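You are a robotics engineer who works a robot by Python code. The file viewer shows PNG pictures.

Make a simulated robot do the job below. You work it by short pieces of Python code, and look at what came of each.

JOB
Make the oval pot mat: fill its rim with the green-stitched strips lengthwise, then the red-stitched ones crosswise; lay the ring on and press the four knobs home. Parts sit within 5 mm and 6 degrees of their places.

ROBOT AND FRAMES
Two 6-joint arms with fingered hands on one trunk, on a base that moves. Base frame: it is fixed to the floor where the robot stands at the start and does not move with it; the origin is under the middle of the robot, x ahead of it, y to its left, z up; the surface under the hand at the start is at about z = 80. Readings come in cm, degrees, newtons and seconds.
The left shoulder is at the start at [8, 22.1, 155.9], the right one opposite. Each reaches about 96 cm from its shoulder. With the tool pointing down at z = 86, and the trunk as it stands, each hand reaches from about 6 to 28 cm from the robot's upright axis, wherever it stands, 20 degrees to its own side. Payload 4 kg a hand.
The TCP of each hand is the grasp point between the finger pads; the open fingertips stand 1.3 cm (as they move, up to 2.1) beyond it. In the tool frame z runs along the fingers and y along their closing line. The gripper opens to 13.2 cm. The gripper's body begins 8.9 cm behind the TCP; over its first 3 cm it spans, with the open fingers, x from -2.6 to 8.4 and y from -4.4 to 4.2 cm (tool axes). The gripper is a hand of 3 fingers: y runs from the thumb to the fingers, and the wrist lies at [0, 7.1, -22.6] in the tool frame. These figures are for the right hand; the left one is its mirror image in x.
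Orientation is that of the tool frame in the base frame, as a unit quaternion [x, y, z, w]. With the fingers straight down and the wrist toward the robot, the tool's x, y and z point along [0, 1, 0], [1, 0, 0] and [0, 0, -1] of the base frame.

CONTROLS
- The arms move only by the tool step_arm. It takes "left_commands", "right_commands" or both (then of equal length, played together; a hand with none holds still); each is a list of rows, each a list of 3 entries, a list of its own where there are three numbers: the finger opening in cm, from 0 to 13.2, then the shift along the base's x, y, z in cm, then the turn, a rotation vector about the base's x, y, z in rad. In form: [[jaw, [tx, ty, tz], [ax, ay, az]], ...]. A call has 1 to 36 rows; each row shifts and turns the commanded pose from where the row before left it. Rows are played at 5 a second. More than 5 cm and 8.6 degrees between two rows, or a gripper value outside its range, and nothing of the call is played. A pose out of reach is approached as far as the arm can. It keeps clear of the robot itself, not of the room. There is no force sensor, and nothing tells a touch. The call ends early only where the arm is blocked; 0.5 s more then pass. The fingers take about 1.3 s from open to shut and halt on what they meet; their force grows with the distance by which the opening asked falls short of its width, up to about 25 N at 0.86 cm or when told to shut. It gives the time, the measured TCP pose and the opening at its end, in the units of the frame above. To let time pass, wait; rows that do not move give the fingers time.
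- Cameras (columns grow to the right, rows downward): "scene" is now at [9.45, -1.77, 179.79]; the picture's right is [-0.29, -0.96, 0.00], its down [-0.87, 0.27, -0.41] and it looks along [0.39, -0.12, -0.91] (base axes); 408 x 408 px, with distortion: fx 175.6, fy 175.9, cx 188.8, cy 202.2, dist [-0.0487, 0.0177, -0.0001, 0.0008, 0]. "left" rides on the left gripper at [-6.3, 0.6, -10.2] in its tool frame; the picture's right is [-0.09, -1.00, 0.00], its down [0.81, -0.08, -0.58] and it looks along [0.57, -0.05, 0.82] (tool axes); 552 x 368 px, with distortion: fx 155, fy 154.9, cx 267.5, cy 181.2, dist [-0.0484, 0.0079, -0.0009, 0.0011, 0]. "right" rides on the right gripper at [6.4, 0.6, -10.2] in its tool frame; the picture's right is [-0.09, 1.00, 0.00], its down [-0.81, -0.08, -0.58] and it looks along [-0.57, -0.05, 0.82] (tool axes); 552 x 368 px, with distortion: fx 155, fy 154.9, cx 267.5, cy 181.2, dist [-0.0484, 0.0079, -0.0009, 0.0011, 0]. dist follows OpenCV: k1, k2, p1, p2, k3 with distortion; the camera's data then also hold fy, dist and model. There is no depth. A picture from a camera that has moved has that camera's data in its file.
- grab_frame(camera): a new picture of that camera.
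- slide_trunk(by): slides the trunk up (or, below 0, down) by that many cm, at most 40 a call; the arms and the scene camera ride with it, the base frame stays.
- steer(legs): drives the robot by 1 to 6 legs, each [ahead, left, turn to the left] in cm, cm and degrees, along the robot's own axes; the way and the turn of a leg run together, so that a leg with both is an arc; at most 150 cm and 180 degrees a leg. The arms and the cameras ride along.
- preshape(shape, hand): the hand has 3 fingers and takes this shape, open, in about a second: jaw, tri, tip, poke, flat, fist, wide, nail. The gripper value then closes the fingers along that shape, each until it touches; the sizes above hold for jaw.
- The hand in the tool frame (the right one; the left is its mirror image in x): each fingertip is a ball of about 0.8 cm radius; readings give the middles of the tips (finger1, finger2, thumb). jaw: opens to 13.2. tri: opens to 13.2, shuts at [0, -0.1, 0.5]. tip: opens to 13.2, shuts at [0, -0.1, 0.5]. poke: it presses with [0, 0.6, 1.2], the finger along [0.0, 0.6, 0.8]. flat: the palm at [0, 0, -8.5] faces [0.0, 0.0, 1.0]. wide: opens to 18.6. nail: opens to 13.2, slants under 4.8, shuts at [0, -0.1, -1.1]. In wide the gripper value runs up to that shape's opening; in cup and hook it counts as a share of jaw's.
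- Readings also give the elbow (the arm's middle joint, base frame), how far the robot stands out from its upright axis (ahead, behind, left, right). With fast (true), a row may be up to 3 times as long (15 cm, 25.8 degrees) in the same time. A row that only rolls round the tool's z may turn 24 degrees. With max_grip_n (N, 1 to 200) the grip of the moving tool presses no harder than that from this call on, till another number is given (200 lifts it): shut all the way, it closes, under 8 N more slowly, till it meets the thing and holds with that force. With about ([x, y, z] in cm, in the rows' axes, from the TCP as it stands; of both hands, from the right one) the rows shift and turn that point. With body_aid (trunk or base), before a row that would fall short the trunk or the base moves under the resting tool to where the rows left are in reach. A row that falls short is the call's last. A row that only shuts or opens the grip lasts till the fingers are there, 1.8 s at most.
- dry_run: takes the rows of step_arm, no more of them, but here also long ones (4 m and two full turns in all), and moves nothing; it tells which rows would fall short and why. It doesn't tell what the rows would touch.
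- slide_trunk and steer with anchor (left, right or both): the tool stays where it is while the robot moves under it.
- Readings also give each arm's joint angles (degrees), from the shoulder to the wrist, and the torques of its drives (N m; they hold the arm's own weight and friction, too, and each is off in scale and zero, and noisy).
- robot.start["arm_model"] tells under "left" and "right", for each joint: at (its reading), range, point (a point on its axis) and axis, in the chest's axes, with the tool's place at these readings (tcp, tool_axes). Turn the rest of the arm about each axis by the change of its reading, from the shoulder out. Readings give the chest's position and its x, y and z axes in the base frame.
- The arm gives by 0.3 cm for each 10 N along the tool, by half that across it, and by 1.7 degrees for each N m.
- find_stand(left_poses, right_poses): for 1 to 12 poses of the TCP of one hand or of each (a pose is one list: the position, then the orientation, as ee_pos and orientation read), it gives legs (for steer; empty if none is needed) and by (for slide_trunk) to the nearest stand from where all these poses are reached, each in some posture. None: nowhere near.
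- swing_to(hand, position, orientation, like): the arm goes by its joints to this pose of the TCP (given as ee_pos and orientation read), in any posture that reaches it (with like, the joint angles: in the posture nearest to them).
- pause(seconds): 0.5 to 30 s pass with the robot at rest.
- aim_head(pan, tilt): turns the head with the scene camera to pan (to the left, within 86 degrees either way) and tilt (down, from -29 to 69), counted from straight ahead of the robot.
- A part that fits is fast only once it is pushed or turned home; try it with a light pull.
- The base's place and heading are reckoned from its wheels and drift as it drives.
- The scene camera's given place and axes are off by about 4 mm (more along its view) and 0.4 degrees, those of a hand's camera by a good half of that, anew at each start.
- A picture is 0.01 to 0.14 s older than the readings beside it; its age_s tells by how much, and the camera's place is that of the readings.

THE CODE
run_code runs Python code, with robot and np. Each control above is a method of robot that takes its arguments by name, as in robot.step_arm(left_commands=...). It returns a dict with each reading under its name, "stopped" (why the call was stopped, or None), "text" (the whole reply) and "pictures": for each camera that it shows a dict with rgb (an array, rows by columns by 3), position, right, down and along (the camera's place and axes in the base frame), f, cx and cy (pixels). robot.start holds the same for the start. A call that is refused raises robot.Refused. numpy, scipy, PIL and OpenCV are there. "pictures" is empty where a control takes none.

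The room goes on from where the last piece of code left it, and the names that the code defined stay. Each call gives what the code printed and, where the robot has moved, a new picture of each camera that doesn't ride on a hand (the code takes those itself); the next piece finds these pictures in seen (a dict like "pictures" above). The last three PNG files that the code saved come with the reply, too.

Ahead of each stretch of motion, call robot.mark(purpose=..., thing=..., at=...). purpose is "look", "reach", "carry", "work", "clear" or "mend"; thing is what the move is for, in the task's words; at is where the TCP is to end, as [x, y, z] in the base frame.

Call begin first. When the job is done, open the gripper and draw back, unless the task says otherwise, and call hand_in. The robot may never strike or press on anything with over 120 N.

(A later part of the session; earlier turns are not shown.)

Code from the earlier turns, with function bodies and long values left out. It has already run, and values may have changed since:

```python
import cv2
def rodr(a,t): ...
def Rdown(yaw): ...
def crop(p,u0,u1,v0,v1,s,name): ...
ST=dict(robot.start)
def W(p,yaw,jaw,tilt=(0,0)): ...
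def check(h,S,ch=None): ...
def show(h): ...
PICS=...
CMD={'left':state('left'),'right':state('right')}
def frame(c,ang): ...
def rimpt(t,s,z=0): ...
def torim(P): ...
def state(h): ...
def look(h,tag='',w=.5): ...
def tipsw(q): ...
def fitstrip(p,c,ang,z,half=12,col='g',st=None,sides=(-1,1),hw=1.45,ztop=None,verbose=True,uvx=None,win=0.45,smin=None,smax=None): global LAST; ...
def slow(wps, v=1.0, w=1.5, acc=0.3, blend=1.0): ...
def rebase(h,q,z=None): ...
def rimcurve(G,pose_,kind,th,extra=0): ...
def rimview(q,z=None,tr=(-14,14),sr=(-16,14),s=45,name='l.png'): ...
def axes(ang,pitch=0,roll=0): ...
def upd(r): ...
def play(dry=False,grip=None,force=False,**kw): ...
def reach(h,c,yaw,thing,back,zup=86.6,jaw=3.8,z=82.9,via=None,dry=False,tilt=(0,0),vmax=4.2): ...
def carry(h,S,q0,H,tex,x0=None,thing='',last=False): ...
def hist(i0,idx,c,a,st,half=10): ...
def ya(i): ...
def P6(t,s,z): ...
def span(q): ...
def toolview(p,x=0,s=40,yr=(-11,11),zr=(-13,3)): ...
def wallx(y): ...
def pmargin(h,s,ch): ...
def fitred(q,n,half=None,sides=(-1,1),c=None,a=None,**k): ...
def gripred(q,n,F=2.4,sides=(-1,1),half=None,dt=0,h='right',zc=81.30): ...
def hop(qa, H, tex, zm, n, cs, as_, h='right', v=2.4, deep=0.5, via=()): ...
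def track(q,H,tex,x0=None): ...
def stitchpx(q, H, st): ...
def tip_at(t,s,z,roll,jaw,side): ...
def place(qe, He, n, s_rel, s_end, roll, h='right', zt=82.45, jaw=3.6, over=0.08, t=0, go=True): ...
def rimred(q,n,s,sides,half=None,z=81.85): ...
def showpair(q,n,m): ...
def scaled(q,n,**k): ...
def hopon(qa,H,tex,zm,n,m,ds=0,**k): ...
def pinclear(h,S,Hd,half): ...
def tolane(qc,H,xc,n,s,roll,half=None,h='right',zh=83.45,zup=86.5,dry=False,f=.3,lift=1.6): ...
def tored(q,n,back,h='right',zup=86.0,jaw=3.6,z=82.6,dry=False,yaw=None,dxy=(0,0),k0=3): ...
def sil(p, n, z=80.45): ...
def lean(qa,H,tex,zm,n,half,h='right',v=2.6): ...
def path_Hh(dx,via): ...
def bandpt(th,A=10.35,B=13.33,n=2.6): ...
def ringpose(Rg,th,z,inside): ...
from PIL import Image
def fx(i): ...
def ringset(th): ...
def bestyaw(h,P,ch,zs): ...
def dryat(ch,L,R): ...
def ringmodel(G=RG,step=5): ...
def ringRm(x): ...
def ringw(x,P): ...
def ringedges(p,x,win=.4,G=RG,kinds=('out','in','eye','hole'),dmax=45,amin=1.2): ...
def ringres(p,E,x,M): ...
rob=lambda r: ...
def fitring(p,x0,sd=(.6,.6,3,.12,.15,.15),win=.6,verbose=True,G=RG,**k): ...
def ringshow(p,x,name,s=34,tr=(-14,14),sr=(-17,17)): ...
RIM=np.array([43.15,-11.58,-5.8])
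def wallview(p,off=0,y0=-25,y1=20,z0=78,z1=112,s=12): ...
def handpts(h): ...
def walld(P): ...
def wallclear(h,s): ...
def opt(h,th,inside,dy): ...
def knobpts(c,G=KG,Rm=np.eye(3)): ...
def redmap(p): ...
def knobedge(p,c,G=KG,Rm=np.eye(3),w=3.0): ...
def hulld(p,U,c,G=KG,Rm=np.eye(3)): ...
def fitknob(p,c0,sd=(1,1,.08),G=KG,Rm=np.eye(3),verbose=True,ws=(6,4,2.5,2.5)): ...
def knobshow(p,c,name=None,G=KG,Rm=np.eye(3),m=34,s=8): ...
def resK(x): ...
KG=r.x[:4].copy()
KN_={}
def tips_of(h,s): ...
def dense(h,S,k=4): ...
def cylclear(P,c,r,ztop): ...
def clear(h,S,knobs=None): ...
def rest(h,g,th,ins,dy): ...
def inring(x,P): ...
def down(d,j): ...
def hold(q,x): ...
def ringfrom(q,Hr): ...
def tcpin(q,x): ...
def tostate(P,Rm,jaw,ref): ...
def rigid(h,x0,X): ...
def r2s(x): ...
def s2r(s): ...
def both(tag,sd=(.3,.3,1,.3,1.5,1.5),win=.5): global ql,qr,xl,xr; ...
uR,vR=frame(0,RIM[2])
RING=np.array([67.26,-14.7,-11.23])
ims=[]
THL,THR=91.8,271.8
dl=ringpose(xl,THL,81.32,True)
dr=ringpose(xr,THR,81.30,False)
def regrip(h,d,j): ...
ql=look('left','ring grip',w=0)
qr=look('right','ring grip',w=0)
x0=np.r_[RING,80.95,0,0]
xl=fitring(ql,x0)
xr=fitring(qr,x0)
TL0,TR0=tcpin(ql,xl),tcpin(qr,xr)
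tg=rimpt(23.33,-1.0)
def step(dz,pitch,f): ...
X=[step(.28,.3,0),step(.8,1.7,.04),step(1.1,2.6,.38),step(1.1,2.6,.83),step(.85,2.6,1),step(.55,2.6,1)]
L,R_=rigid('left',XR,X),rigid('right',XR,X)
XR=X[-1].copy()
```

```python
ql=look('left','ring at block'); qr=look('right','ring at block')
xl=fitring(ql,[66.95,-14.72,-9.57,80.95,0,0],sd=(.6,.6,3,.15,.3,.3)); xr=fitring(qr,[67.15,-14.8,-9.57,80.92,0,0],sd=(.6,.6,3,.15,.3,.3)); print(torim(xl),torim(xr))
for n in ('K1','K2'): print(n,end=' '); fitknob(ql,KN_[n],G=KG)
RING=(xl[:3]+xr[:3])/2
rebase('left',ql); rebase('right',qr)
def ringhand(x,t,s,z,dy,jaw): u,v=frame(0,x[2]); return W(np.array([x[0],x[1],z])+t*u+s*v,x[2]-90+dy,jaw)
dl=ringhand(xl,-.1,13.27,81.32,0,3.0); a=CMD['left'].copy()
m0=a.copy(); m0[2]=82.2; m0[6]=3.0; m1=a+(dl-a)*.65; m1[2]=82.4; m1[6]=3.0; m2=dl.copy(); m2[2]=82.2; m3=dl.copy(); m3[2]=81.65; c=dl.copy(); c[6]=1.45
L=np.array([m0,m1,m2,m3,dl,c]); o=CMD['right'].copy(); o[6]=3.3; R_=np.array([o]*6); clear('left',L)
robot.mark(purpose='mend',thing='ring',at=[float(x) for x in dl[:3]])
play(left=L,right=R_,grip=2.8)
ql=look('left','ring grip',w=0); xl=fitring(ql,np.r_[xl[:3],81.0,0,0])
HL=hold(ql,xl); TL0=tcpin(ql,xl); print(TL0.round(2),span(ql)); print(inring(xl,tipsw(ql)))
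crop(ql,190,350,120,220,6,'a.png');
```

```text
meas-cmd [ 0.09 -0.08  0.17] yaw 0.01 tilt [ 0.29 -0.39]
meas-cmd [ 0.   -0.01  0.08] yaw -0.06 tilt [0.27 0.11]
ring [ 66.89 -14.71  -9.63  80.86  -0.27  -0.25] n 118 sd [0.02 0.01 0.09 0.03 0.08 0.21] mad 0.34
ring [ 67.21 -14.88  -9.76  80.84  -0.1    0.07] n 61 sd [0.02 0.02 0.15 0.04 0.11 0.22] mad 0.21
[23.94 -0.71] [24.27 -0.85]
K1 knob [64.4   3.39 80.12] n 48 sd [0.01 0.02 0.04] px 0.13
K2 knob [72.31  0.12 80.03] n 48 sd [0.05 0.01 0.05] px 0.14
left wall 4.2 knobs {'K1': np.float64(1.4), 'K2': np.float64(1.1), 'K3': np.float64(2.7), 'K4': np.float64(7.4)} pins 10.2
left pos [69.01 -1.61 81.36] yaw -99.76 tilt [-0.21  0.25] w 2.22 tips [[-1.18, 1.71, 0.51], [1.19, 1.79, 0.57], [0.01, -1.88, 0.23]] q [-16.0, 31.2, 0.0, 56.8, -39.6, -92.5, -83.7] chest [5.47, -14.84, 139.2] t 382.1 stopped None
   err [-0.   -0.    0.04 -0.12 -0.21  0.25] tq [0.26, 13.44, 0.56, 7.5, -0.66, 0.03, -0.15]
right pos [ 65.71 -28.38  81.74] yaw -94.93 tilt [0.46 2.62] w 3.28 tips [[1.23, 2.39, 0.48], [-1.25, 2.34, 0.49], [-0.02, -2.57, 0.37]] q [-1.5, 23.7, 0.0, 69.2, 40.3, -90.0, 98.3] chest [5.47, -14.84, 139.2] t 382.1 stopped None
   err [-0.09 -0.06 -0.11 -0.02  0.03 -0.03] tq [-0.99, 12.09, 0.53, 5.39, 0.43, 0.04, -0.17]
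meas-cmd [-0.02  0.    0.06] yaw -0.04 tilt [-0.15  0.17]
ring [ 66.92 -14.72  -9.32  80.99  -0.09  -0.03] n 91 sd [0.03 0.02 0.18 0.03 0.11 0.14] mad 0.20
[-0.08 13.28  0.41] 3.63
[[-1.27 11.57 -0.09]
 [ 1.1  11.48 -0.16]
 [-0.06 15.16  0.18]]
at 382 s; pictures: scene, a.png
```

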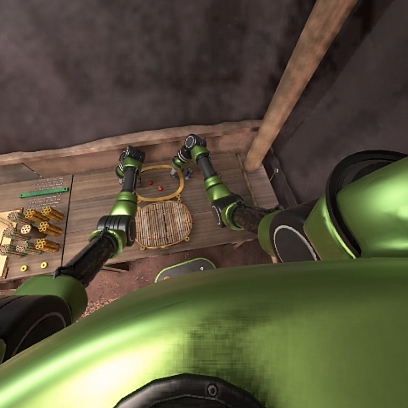

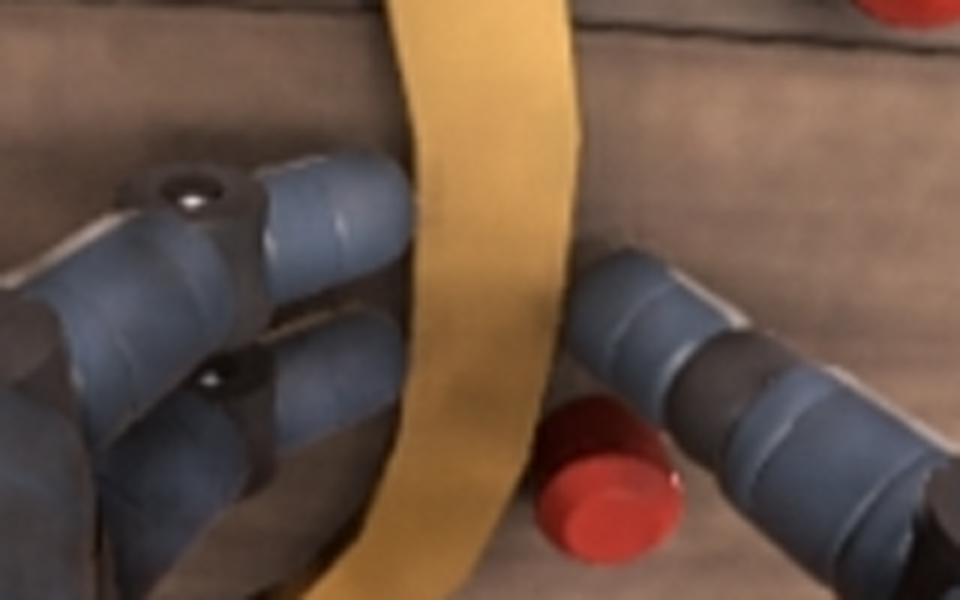

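```python
XR=np.r_[xl[:2],-9.5,80.93,0,0]; u_,v_=frame(0,XR[2]); c0=np.array([XR[0],XR[1],XR[3]]); piv=c0-14.33*v_-[0,0,.81]
def rolled(roll,dyaw):
    dR=rodr([0,0,1],np.radians(dyaw))@rodr(u_,np.radians(roll)); c=piv+dR@(c0-piv); ur=frame(0,XR[2]+dyaw)[0]
    return np.r_[c[:2],XR[2]+dyaw,c[2],roll*ur[:2]]
X=[rolled(*a) for a in ((.7,-.1),(2.4,-.2),(4.7,-.2),(6.5,.1),(7.0,1.5),(6.7,2.9),(5.6,3.3))]
e=rolled(0,3.3); e[3]+=.56; e[4:6]=2.9*frame(0,e[2])[1][:2]
X+=[X[-1]+(e-X[-1])*f for f in (.35,.75,1)]
L=rigid('left',XR,X); print(L.round(2)); clear('left',L); assert check('left',L)
robot.mark(purpose='carry',thing='ring',at=[float(v) for v in L[-1][:3]])
play(left=L); XR=X[-1].copy()
ql=look('left','ring on block'); qr=look('right','ring on block')
xl=fitring(ql,ringfrom(ql,HL),sd=(.3,.3,1,.3,1.5,1.5)); xr=fitring(qr,xl+[.25,-.12,0,0,0,0],sd=(.3,.3,1,.3,1.5,1.5)); print(torim(xl),torim(xr),(tcpin(ql,xl)-TL0).round(2))
Image.fromarray(np.vstack([cv2.resize(q_['rgb'],None,fx=2,fy=2,interpolation=cv2.INTER_CUBIC) for q_ in (ql,qr)])).save('a.png')
```

```text
[[ 69.06  -1.63  81.66 -99.73   0.69  -0.12   1.45]
 [ 69.1   -1.7   82.47 -99.83   2.37  -0.4    1.45]
 [ 69.08  -1.81  83.58 -99.83   4.63  -0.79   1.45]
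 [ 68.91  -1.91  84.44 -99.53   6.41  -1.06   1.45]
 [ 68.25  -1.85  84.68 -98.13   6.93  -0.97   1.45]
 [ 67.59  -1.74  84.53 -96.73   6.66  -0.77   1.45]
 [ 67.41  -1.64  84.01 -96.33   5.57  -0.6    1.45]
 [ 67.44  -1.54  83.27 -96.33   3.73   0.62   1.45]
 [ 67.45  -1.45  82.42 -96.33   1.63   2.01   1.45]
 [ 67.46  -1.4   81.88 -96.33   0.31   2.88   1.45]]
left wall 4.2 knobs {'K1': np.float64(2.0), 'K2': np.float64(1.0), 'K3': np.float64(3.4), 'K4': np.float64(8.4)} pins 10.6
left margin 15 elbow min 55 q5 -100..-92 q6 -84..-82 maxstep 2
left pos [67.51 -1.45 81.8 ] yaw -96.31 tilt [0.28 2.97] w 1.93 tips [[-1.18, 1.71, 0.51], [1.16, 1.66, 0.54], [-0.01, -1.86, 0.44]] q [-16.0, 31.2, 0.0, 57.4, -39.1, -97.4, -83.3] chest [5.51, -14.81, 139.2] t 384.9 stopped None
   err [ 0.05 -0.05 -0.08  0.02 -0.03  0.09] tq [0.11, 14.9, 1.02, 8.29, -0.63, 0.06, -0.1]
meas-cmd [ 0.06 -0.08 -0.01] yaw -0.0 tilt [-0.07  0.05]
meas-cmd [-0.04 -0.06 -0.11] yaw -0.04 tilt [0.02 0.08]
ring [ 66.25 -14.59  -5.94  81.18   0.64   1.22] n 55 sd [0.04 0.02 0.21 0.09 0.18 0.5 ] mad 0.45
ring [ 66.57 -14.65  -5.94  81.68  -1.48   3.12] n 50 sd [0.03 0.02 0.38 0.06 0.21 0.35] mad 0.33
[23.28 -0.66] [23.61 -0.68] [-0.06 -0.06  0.17]
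at 385 s; pictures: scene, a.png
```

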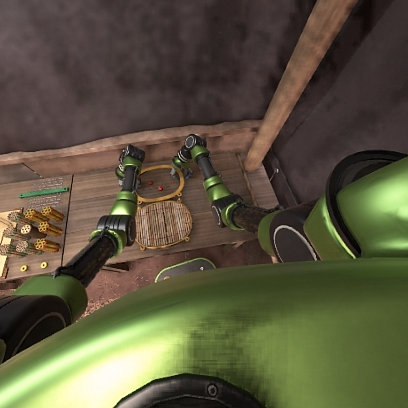

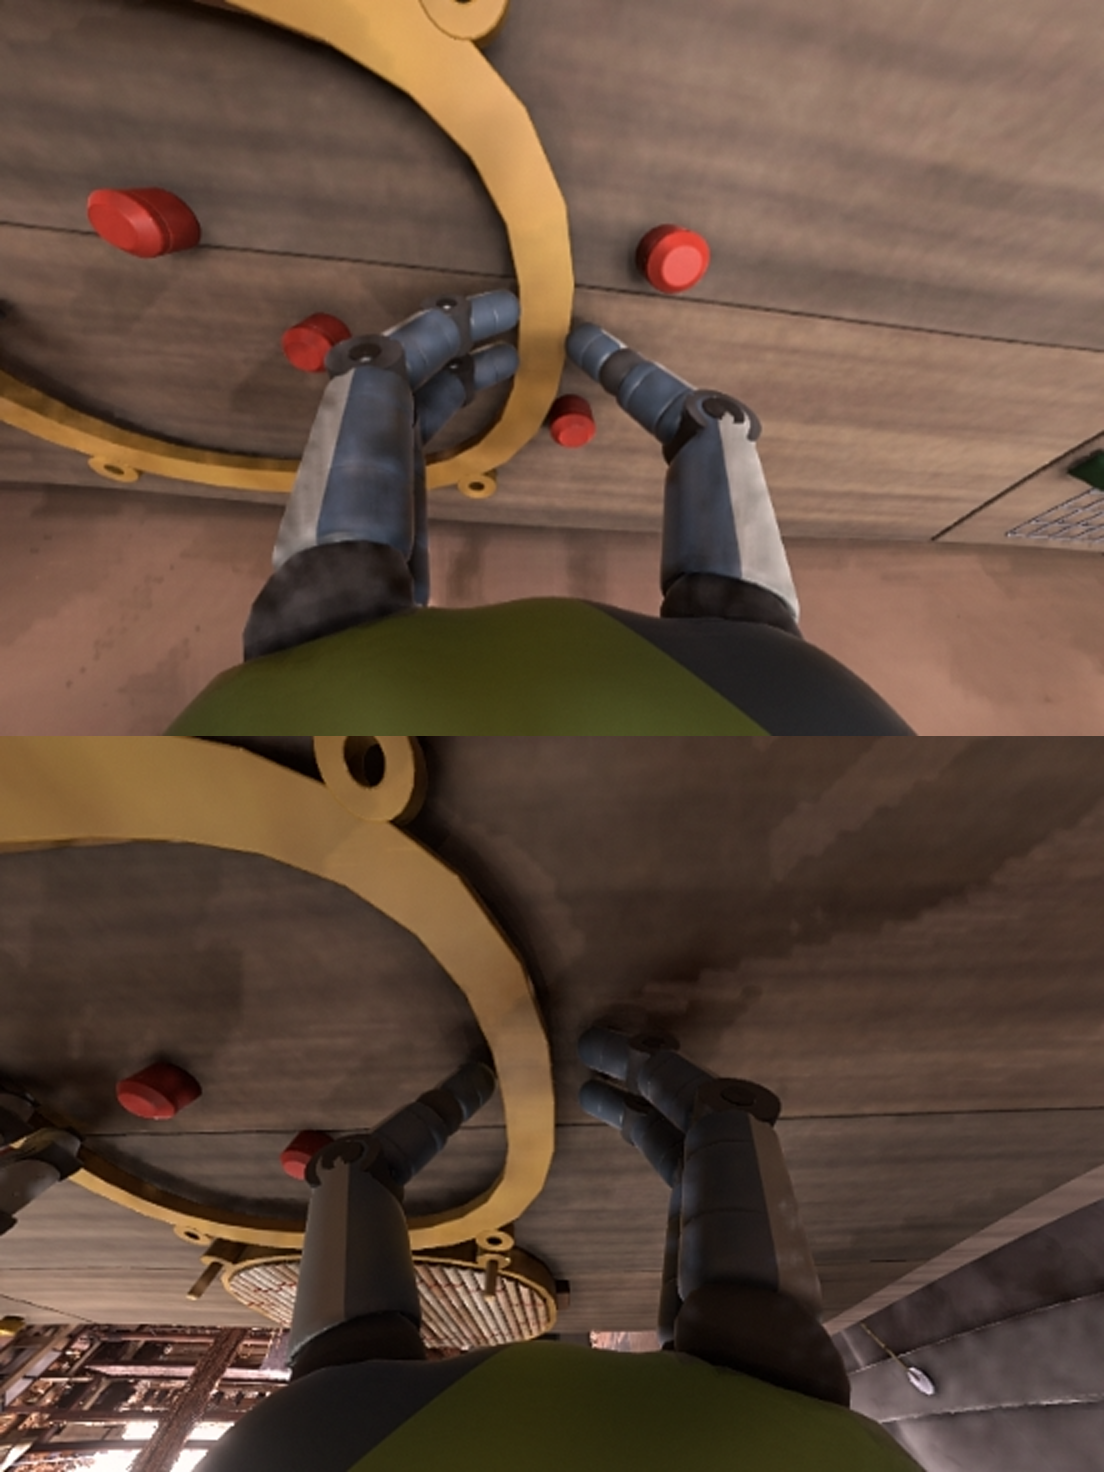

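```python
def multifit(q,x0,sd=(.3,.3,1,.3,1.5,1.5),tries=((0,0,0),(0,1.5,0),(0,-1.5,0),(0,0,1.5),(0,0,-1.5),(.3,0,0),(-.3,0,0))):
    best=None; M=ringmodel(); P=q['tcp'][0]
    for dz,a,b in tries:
        x=np.array(x0,float); x[4]+=a; x[5]+=b
        # keep the height under the hand while tilting
        x[3]+=dz-(np.radians(a)*(P[1]-x[1])-np.radians(b)*(P[0]-x[0]))
        x=fitring(q,x,sd=sd,verbose=False,win=.5); x=fitring(q,x,sd=sd,verbose=False,win=.4); sc=(np.abs(ringres(q,LAST['E'],x,M))<1).sum()
        if best is None or sc>best[0]: best=(sc,x)
    return fitring(q,best[1],sd=sd,win=.3)
xr=multifit(qr,xr); xl=multifit(ql,xr-[.28,-.1,0,0,0,0]); print(torim(xl),torim(xr))
print('TCP in ring',tcpin(ql,xl).round(2),tcpin(qr,xr).round(2)); print(inring(xl,tipsw(ql)),inring(xr,tipsw(qr)))
ringshow(ql,xl,'b.png',sr=(-17,21),s=30); ringshow(qr,xr,'c.png',s=30);
```

```text
ring [ 66.57 -14.65  -5.9   81.68  -1.52   3.14] n 50 sd [0.03 0.02 0.38 0.06 0.21 0.35] mad 0.29
ring [ 66.28 -14.57  -6.01  81.73  -1.73   2.15] n 89 sd [0.03 0.02 0.15 0.06 0.11 0.39] mad 0.26
[23.31 -0.64] [23.61 -0.68]
TCP in ring [-0.19 13.18  0.6 ] [  0.63 -13.71  -0.29]
[[-1.39 11.49  0.05]
 [ 0.95 11.53 -0.02]
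 [-0.2  15.05  0.22]] [[  1.9  -16.06  -0.85]
 [ -0.58 -16.05  -0.87]
 [  0.56 -11.13  -0.57]]
at 385 s; pictures: b.png, c.png
```

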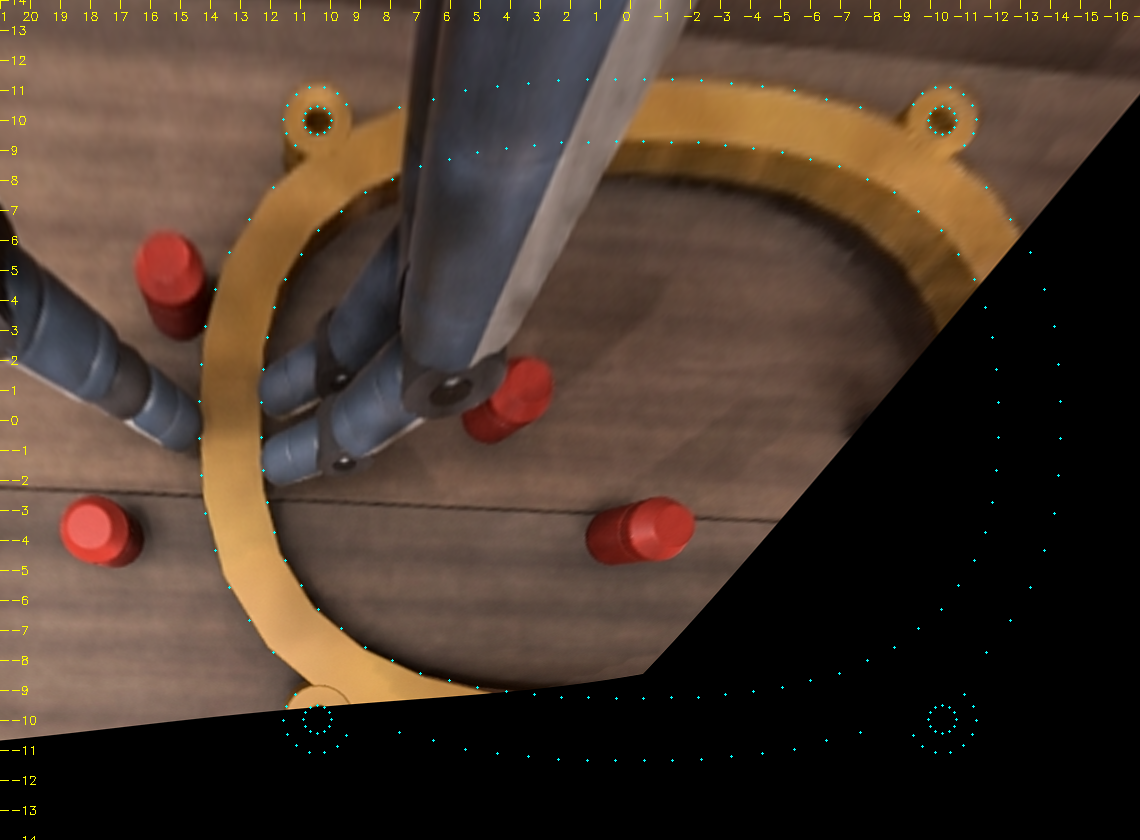

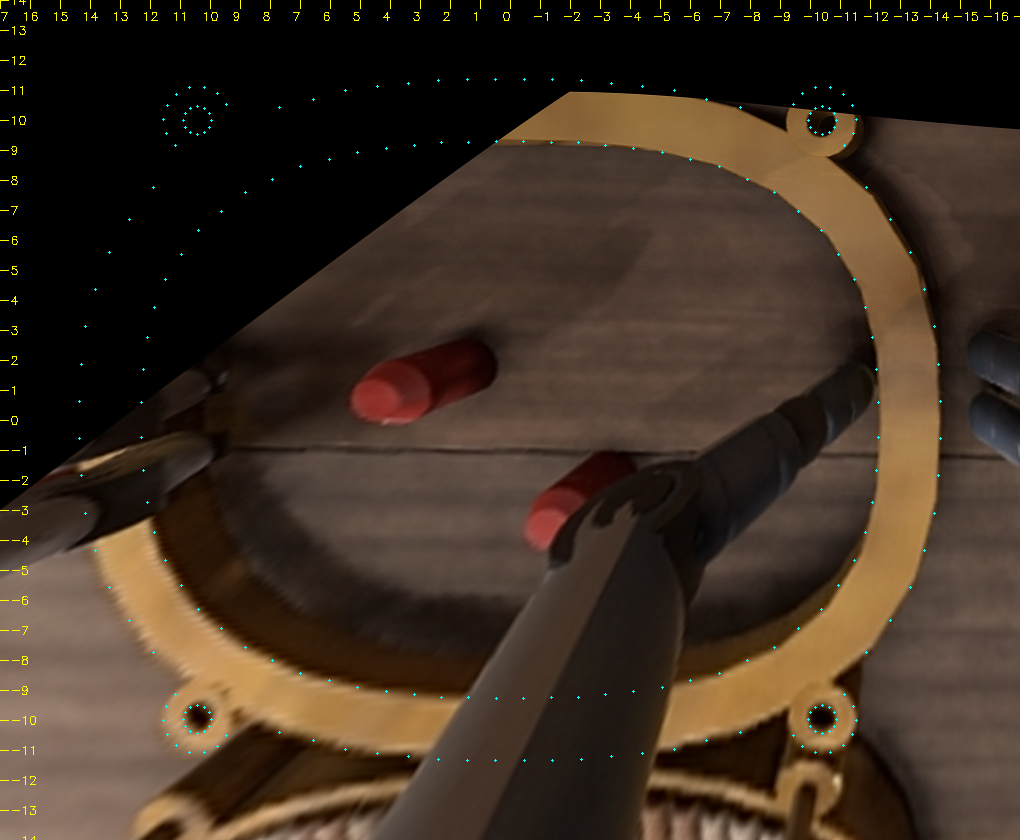

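```python
def ringhand6(x,t,s,dz,dy,jaw):
    Rm=ringRm(x); return tostate(np.array([x[0],x[1],x[3]])+Rm@[t,s,dz],Rm@Rdown(-90+dy),jaw,-96)
rebase('left',ql); rebase('right',qr)
pt=3.0*frame(0,-5.95)[1][:2]
yl=np.r_[xl[:3],81.58,pt]; yr=np.r_[xr[:3],81.50,pt]
dl=ringhand6(yl,0,13.26,.04,-3,3.1); dr=ringhand6(yr,0,-13.33,.04,0,3.3); print(dl.round(2),dr.round(2))
a=CMD['left'].copy(); a[6]=3.1; b=CMD['right'].copy()
L=np.array([a,a+(dl-a)*.6,dl]); R_=np.array([b,b+(dr-b)*.6,dr]); clear('left',L)
robot.mark(purpose='reach',thing='ring',at=[float(v) for v in dr[:3]])
play(left=L,right=R_)
ql=look('left','ring resting'); qr=look('right','ring resting')
xl=multifit(ql,yl); xr=multifit(qr,yr); print(torim(xl),torim(xr))
print('TCP in ring',tcpin(ql,xl).round(2),tcpin(qr,xr).round(2)); print(inring(xl,tipsw(ql)),inring(xr,tipsw(qr)))
Image.fromarray(np.vstack([cv2.resize(q_['rgb'],None,fx=2,fy=2,interpolation=cv2.INTER_CUBIC) for q_ in (ql,qr)])).save('a.png')
```

```text
[ 67.67  -1.38  81.62 -99.01   0.31   2.98   3.1 ] [ 65.21 -27.91  81.54 -95.9    0.31   2.98   3.3 ]
left wall 4.3 knobs {'K1': np.float64(1.8), 'K2': np.float64(2.5), 'K3': np.float64(2.7), 'K4': np.float64(7.6)} pins 10.7
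left pos [67.75 -1.32 81.53] yaw -98.83 tilt [0.35 3.08] w 3.14 tips [[-1.13, 2.33, 0.51], [1.17, 2.3, 0.45], [0.03, -2.53, 0.38]] q [-16.0, 30.9, 0.0, 57.4, -39.4, -95.6, -85.2] chest [5.5, -14.8, 139.21] t 386.7 stopped None
   err [ 0.08  0.06 -0.09  0.17  0.04  0.09] tq [-0.29, 14.47, 0.78, 9.68, -0.65, -0.06, -0.22]
right pos [ 65.11 -28.01  81.61] yaw -95.50 tilt [0.59 2.72] w 3.3 tips [[1.23, 2.39, 0.48], [-1.25, 2.34, 0.49], [-0.02, -2.57, 0.37]] q [-2.0, 22.7, 0.0, 70.4, 40.2, -89.6, 99.2] chest [5.5, -14.8, 139.21] t 386.7 stopped None
   err [-0.1  -0.1   0.07  0.39  0.28 -0.26] tq [-1.89, 10.99, 0.37, 5.34, 0.46, 0.05, -0.07]
meas-cmd [ 0.03  0.02 -0.06] yaw 0.19 tilt [0.04 0.1 ]
meas-cmd [ 0.03 -0.08  0.02] yaw 0.38 tilt [ 0.22 -0.24]
ring [ 66.39 -14.68  -6.02  81.51  -0.09   2.18] n 85 sd [0.04 0.02 0.2  0.08 0.15 0.4 ] mad 0.22
ring [ 66.55 -14.69  -6.19  81.51   0.48   3.3 ] n 56 sd [0.03 0.02 0.22 0.06 0.17 0.4 ] mad 0.27
[23.43 -0.73] [23.59 -0.73]
TCP in ring [-0.11 13.36  0.15] [  0.11 -13.32   0.07]
[[-1.36 11.09 -0.36]
 [ 0.94 11.01 -0.34]
 [ 0.04 15.89 -0.22]] [[  1.37 -15.69  -0.4 ]
 [ -1.11 -15.67  -0.43]
 [  0.06 -10.75  -0.29]]
at 387 s; pictures: scene, a.png
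```

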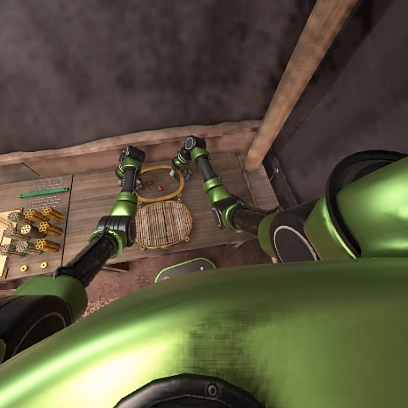

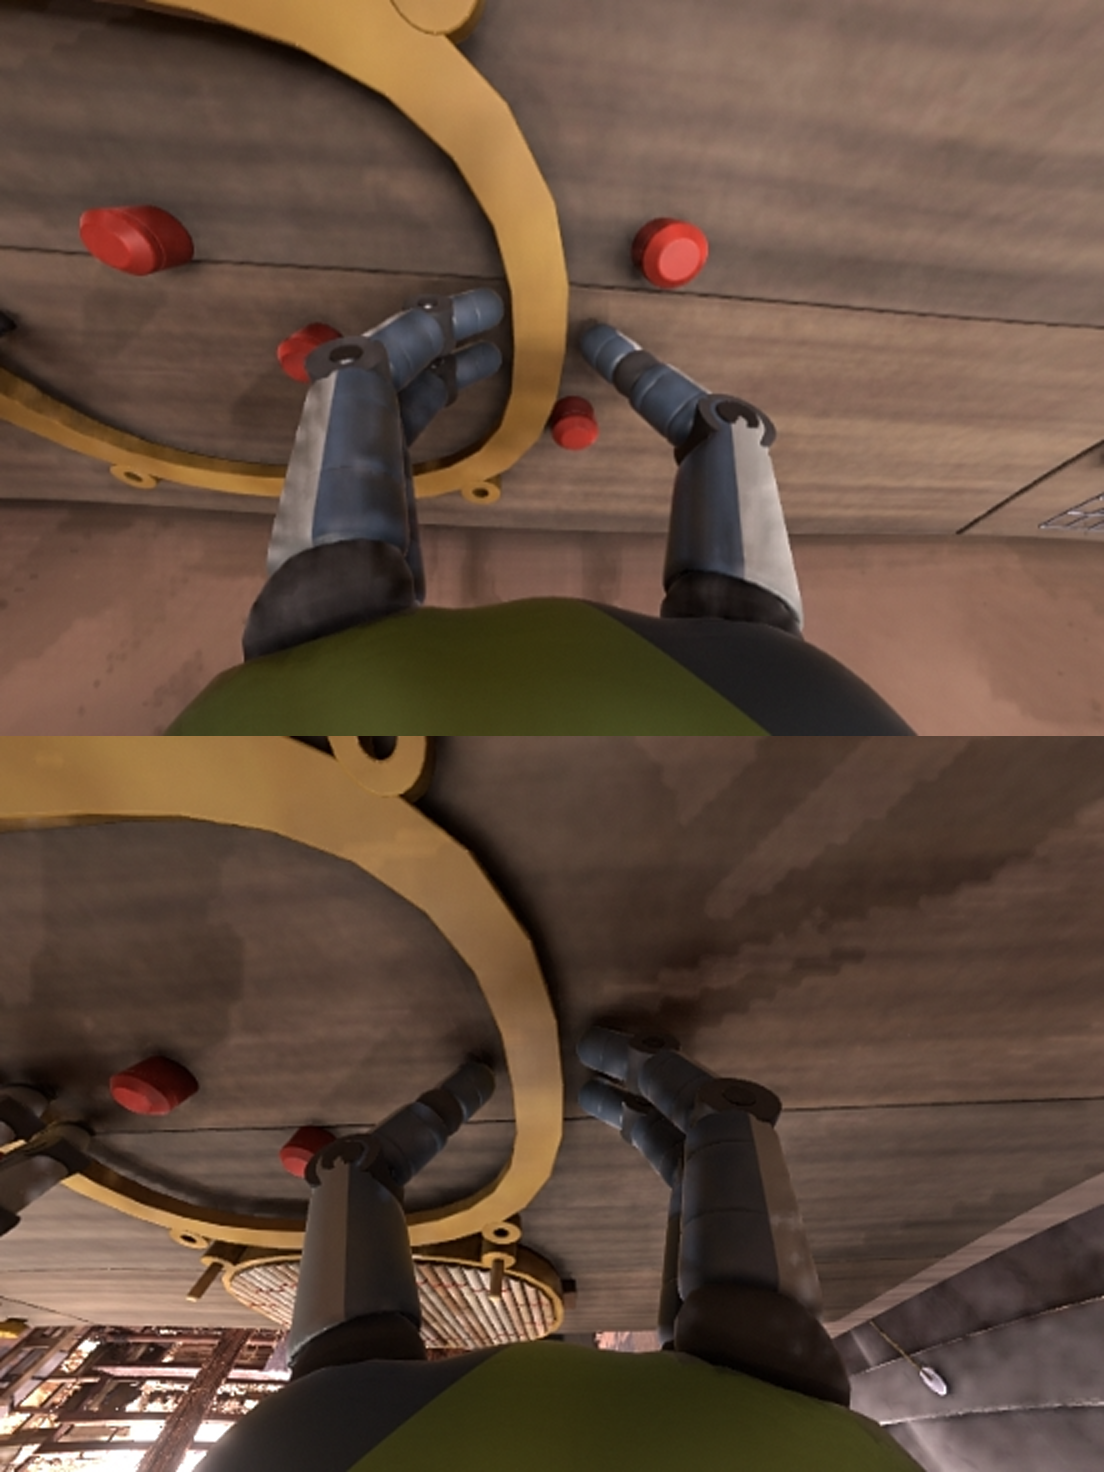

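```python
a=CMD['left'].copy(); a[:3]+=-.08*vR-[0,0,.06]; a[6]=1.6; b=CMD['right'].copy(); b[2]-=.03; b[6]=1.6
play(left=np.array([a,a]),right=np.array([b,b]),grip=200)
ql=look('left','ring deep'); qr=look('right','ring deep')
xl=multifit(ql,np.r_[xl[:3],81.55,pt],sd=(.3,.3,1,.2,.5,.5)); xr=multifit(qr,np.r_[xr[:3],81.5,pt],sd=(.3,.3,1,.2,.5,.5)); print(torim(xl),torim(xr))
HL,HR=hold(ql,xl),hold(qr,xr); TL0,TR0=tcpin(ql,xl),tcpin(qr,xr); print(TL0.round(2),TR0.round(2),span(ql),span(qr)); print(inring(xl,tipsw(ql)),inring(xr,tipsw(qr)))
QL0,QR0=ql,qr
Image.fromarray(np.vstack([crop(q_,190,350,120,220,6,None) for q_ in (ql,qr)])).save('a.png')
```

```text
left pos [67.75 -1.36 81.5 ] yaw -98.95 tilt [0.36 3.19] w 2.0 tips [[-1.2, 1.68, 0.49], [1.18, 1.58, 0.45], [0.07, -1.69, 0.25]] q [-16.0, 31.0, 0.0, 57.3, -39.4, -95.6, -85.2] chest [5.5, -14.8, 139.2] t 387.7 stopped None
   err [ 0.09  0.1  -0.06  0.06  0.05  0.21] tq [0.0, 15.13, 0.9, 8.81, -0.87, -0.26, -0.29]
right pos [ 65.27 -27.98  81.31] yaw -95.50 tilt [0.48 2.73] w 1.94 tips [[1.19, 1.76, 0.48], [-1.18, 1.58, 0.46], [-0.04, -1.77, 0.4]] q [-2.0, 22.7, 0.0, 70.4, 40.2, -89.5, 99.2] chest [5.5, -14.8, 139.2] t 387.7 stopped None
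   err [ 0.06 -0.07 -0.2   0.39  0.16 -0.25] tq [-1.37, 11.69, 0.33, 4.94, 0.44, 0.19, -0.28]
meas-cmd [ 0.04  0.06 -0.03] yaw 0.1 tilt [0.03 0.17]
meas-cmd [ 0.06 -0.09 -0.15] yaw 0.4 tilt [ 0.15 -0.2 ]
ring [ 66.39 -14.69  -6.09  81.55   0.19   2.38] n 83 sd [0.04 0.02 0.2  0.06 0.14 0.31] mad 0.23
ring [ 66.57 -14.7   -6.24  81.46   0.64   3.37] n 46 sd [0.03 0.02 0.2  0.05 0.18 0.32] mad 0.19
[23.43 -0.75] [23.62 -0.73]
[-0.12 13.32  0.01] [  0.11 -13.32   0.04] 3.32 3.44
[[-1.41 11.7  -0.47]
 [ 0.97 11.69 -0.46]
 [ 0.03 15.01 -0.24]] [[  1.33 -15.06  -0.42]
 [ -1.04 -14.92  -0.43]
 [  0.05 -11.55  -0.36]]
at 388 s; pictures: scene, a.png
```

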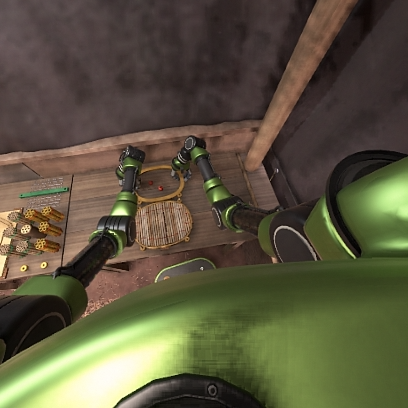

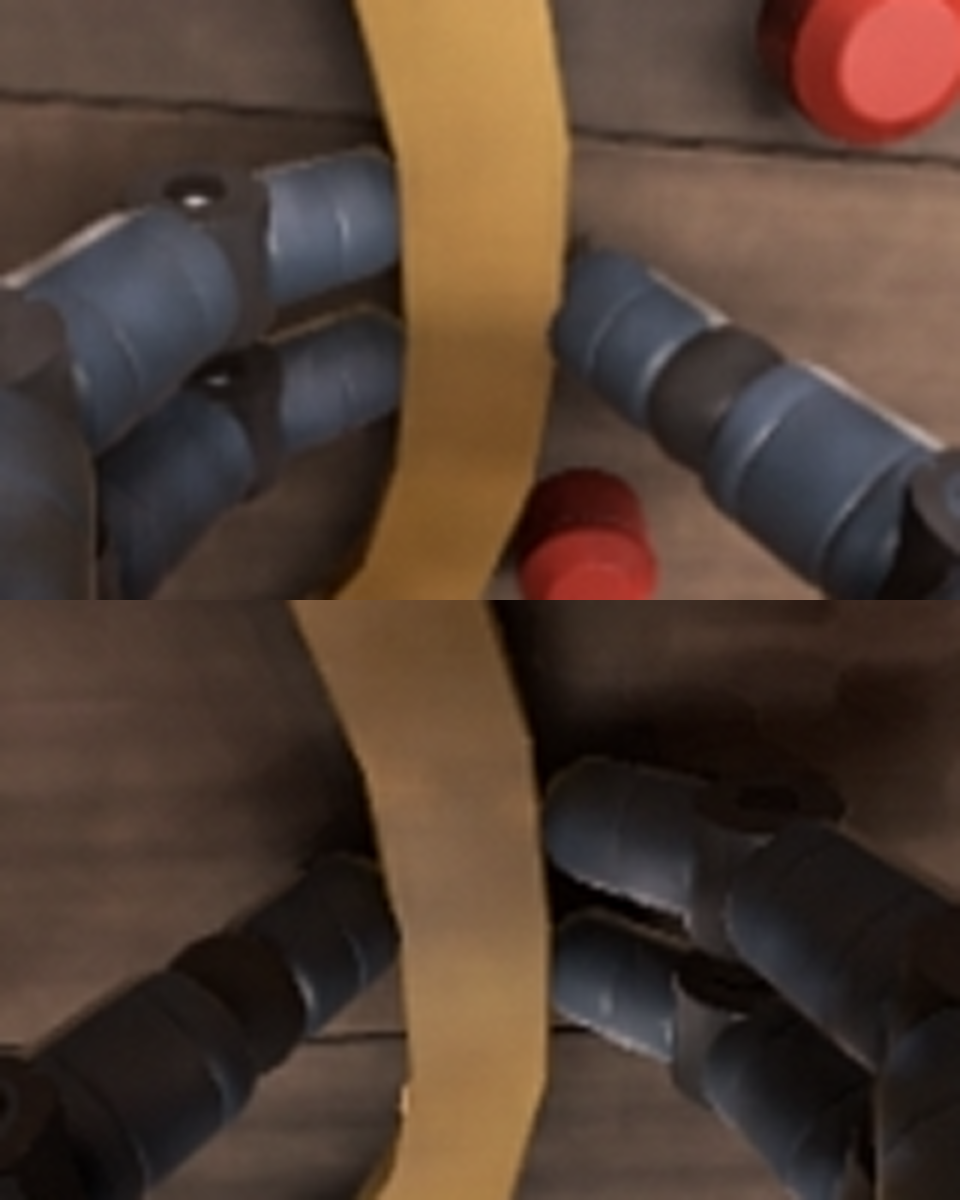

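```python
for h in ('left','right'): print(h,[round(wallclear(h,CMD[h]+[0,0,dz,0,0,0,0]),1) for dz in (0,2,3,4,5)])
XR=np.array([66.48,-14.7,-6.15,81.5,.35,2.95]); z0=ST['chest position'][2]
robot.mark(purpose='carry',thing='ring',at=[float(v) for v in CMD['right'][:3]+[0,0,5]])
r=upd(robot.slide_trunk(by=5)); print(r['stopped'],r['chest position'],r['time_s'])
for h in ('left','right'): CMD[h][2]+=5; show(h); print('  err',(state(h)-CMD[h]).round(2))
XR[3]+=5; both('ring up',sd=(.2,.2,.6,.2,.6,.6)); print(span(ql),span(qr))
```

```text
left [np.float64(4.3), np.float64(5.0), np.float64(5.4), np.float64(5.9), np.float64(6.5)]
right [np.float64(2.8), np.float64(2.3), np.float64(1.5), np.float64(1.2), np.float64(1.2)]
None [5.58, -14.79, 144.21] 389.1
left pos [67.65 -1.46 86.52] yaw -98.95 tilt [0.36 3.19] w 2.04 tips [[-1.2, 1.68, 0.49], [1.18, 1.58, 0.45], [-0.01, -1.66, 0.29]] q [-16.1, 30.9, 0.0, 57.6, -39.4, -95.7, -85.2] chest [5.58, -14.79, 144.21] t 389.1 stopped None
  err [-0.01  0.   -0.04  0.06  0.05  0.21  0.  ]
right pos [ 65.19 -27.98  86.35] yaw -95.97 tilt [0.61 2.84] w 1.98 tips [[1.2, 1.55, 0.38], [-1.18, 1.58, 0.46], [0.0, -1.57, 0.3]] q [-2.0, 22.6, 0.0, 70.4, 40.1, -89.3, 99.6] chest [5.58, -14.79, 144.21] t 389.1 stopped None
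  err [-0.02 -0.07 -0.16 -0.07  0.3  -0.15  0.  ]
meas-cmd [-0.03 -0.01  0.01] yaw 0.06 tilt [0.07 0.15]
meas-cmd [ 0.06 -0.08 -0.13] yaw -0.03 tilt [ 0.22 -0.12]
ring [ 66.32 -14.68  -6.07  86.56   0.29   2.32] n 79 sd [0.03 0.02 0.19 0.07 0.12 0.34] mad 0.22
ring [ 66.56 -14.72  -6.19  86.52   0.79   3.52] n 48 sd [0.03 0.02 0.22 0.06 0.19 0.36] mad 0.29
TCP in ring: left [-0.08 13.28 -0.01] [ 0.04 -0.04 -0.02] right [  0.12 -13.3    0.02] [ 0.01  0.02 -0.02]
3.29 3.14
at 389 s; pictures: scene, a.png
```

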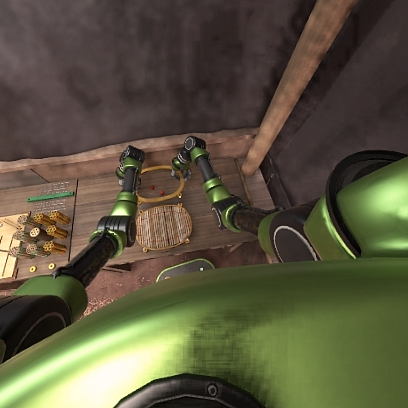

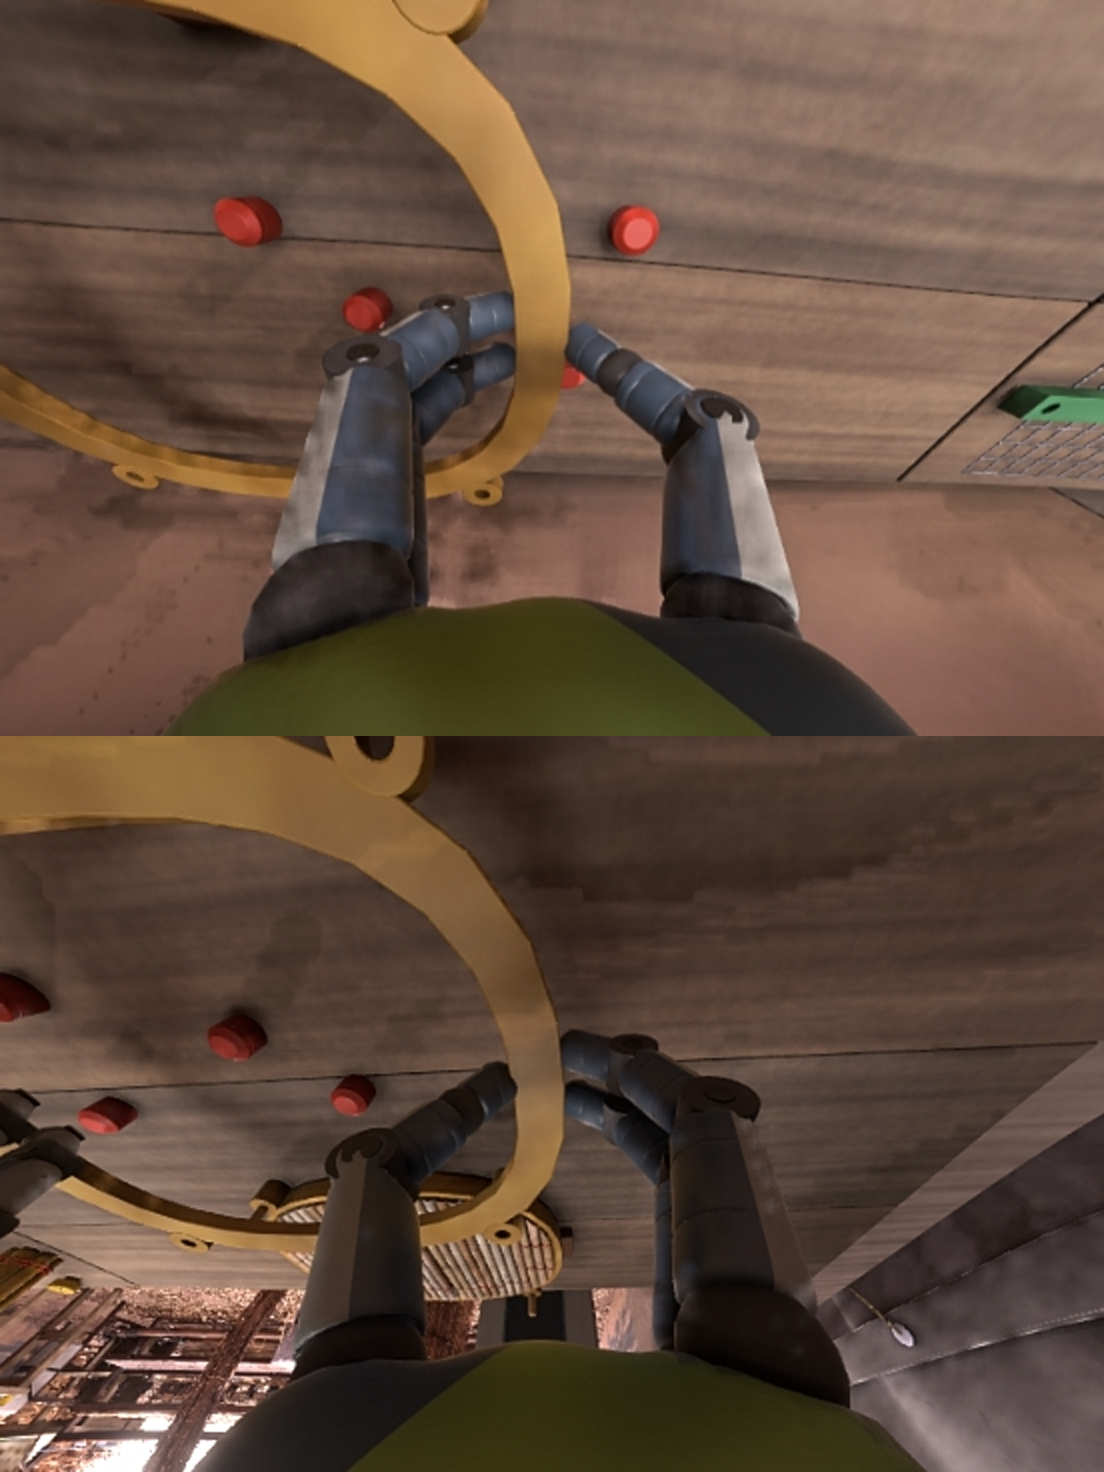

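```python
a=r2s(XR); e=r2s(np.r_[RIM,85.85,0,0]); b=a+(e-a)*.45; b[2]=86.55; b[4:6]=0; c=e.copy(); c[:3]+=1.2*uR; c[2]=86.45
X=[s2r(s) for s in slow([a,b,c,e],v=2.3,acc=.25,blend=1.2)]; print(len(X)); print(np.array(X).round(2)[[0,1,2,-4,-3,-2,-1]])
L,R_=rigid('left',XR,X),rigid('right',XR,X); clear('left',L); clear('right',R_); assert check('left',L) and check('right',R_)
robot.mark(purpose='carry',thing='ring',at=[float(v) for v in R_[-1][:3]])
play(left=L,right=R_); XR=X[-1].copy(); both('ring over pins',sd=(.2,.2,.6,.2,.6,.6)); print(span(ql),span(qr),torim(xl),torim(xr))
```

```text
14
[[ 65.95 -14.63  -6.14  86.5    0.33   2.8 ]
 [ 64.88 -14.49  -6.13  86.51   0.3    2.5 ]
 [ 63.28 -14.27  -6.1   86.52   0.24   2.05]
 [ 46.24 -11.96  -5.83  86.47   0.     0.  ]
 [ 44.64 -11.75  -5.81  86.4    0.     0.  ]
 [ 43.63 -11.63  -5.8   86.09   0.     0.  ]
 [ 43.15 -11.58  -5.8   85.85   0.     0.  ]]
left wall 6.6 knobs {'K1': np.float64(3.5), 'K2': np.float64(4.5), 'K3': np.float64(6.6), 'K4': np.float64(10.4)} pins 0.8
right wall 1.3 knobs {'K1': np.float64(25.2), 'K2': np.float64(23.2), 'K3': np.float64(12.3), 'K4': np.float64(8.4)} pins 1.2
left margin 9 elbow min 58 q5 -106..-96 q6 -88..-85 maxstep 6
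right margin 24 elbow min 71 q5 -91..-87 q6 100..108 maxstep 5
left pos [44.25  1.72 85.85] yaw -98.72 tilt [-0.11  0.12] w 1.96 tips [[-1.2, 1.68, 0.49], [1.18, 1.58, 0.45], [-0.01, -1.66, 0.29]] q [-22.6, -8.6, 0.0, 108.0, -40.4, -106.3, -85.4] chest [5.15, -14.76, 144.25] t 392.8 stopped None
   err [ 0.    0.06 -0.04 -0.06 -0.07  0.09] tq [-0.49, 4.42, 0.62, 9.2, -0.65, -0.15, -0.26]
right pos [ 41.93 -24.83  85.81] yaw -95.73 tilt [-0.11  0.12] w 1.97 tips [[1.2, 1.55, 0.38], [-1.18, 1.58, 0.46], [0.0, -1.57, 0.3]] q [-10.2, -14.6, 0.0, 113.4, 38.3, -87.0, 107.6] chest [5.15, -14.76, 144.25] t 392.8 stopped None
   err [-0.03 -0.04 -0.06 -0.18 -0.07  0.09] tq [-0.79, 3.1, 0.25, 5.49, 0.57, 0.34, -0.14]
meas-cmd [-0.04  0.05 -0.04] yaw 0.04 tilt [-0.02  0.08]
meas-cmd [ 0.06 -0.04 -0.03] yaw -0.09 tilt [-0.06  0.15]
ring [ 43.   -11.54  -5.67  85.92  -0.32  -0.69] n 82 sd [0.03 0.02 0.2  0.06 0.14 0.32] mad 0.24
ring [ 43.23 -11.59  -5.95  85.83   0.06   0.36] n 61 sd [0.03 0.02 0.18 0.05 0.12 0.29] mad 0.28
TCP in ring: left [-0.08 13.28  0.01] [ 0.04 -0.04 -0.  ] right [  0.13 -13.29   0.04] [ 0.02  0.03 -0.  ]
3.29 3.14 [-0.16  0.03] [0.08 0.  ]
at 393 s; pictures: scene, a.png
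```

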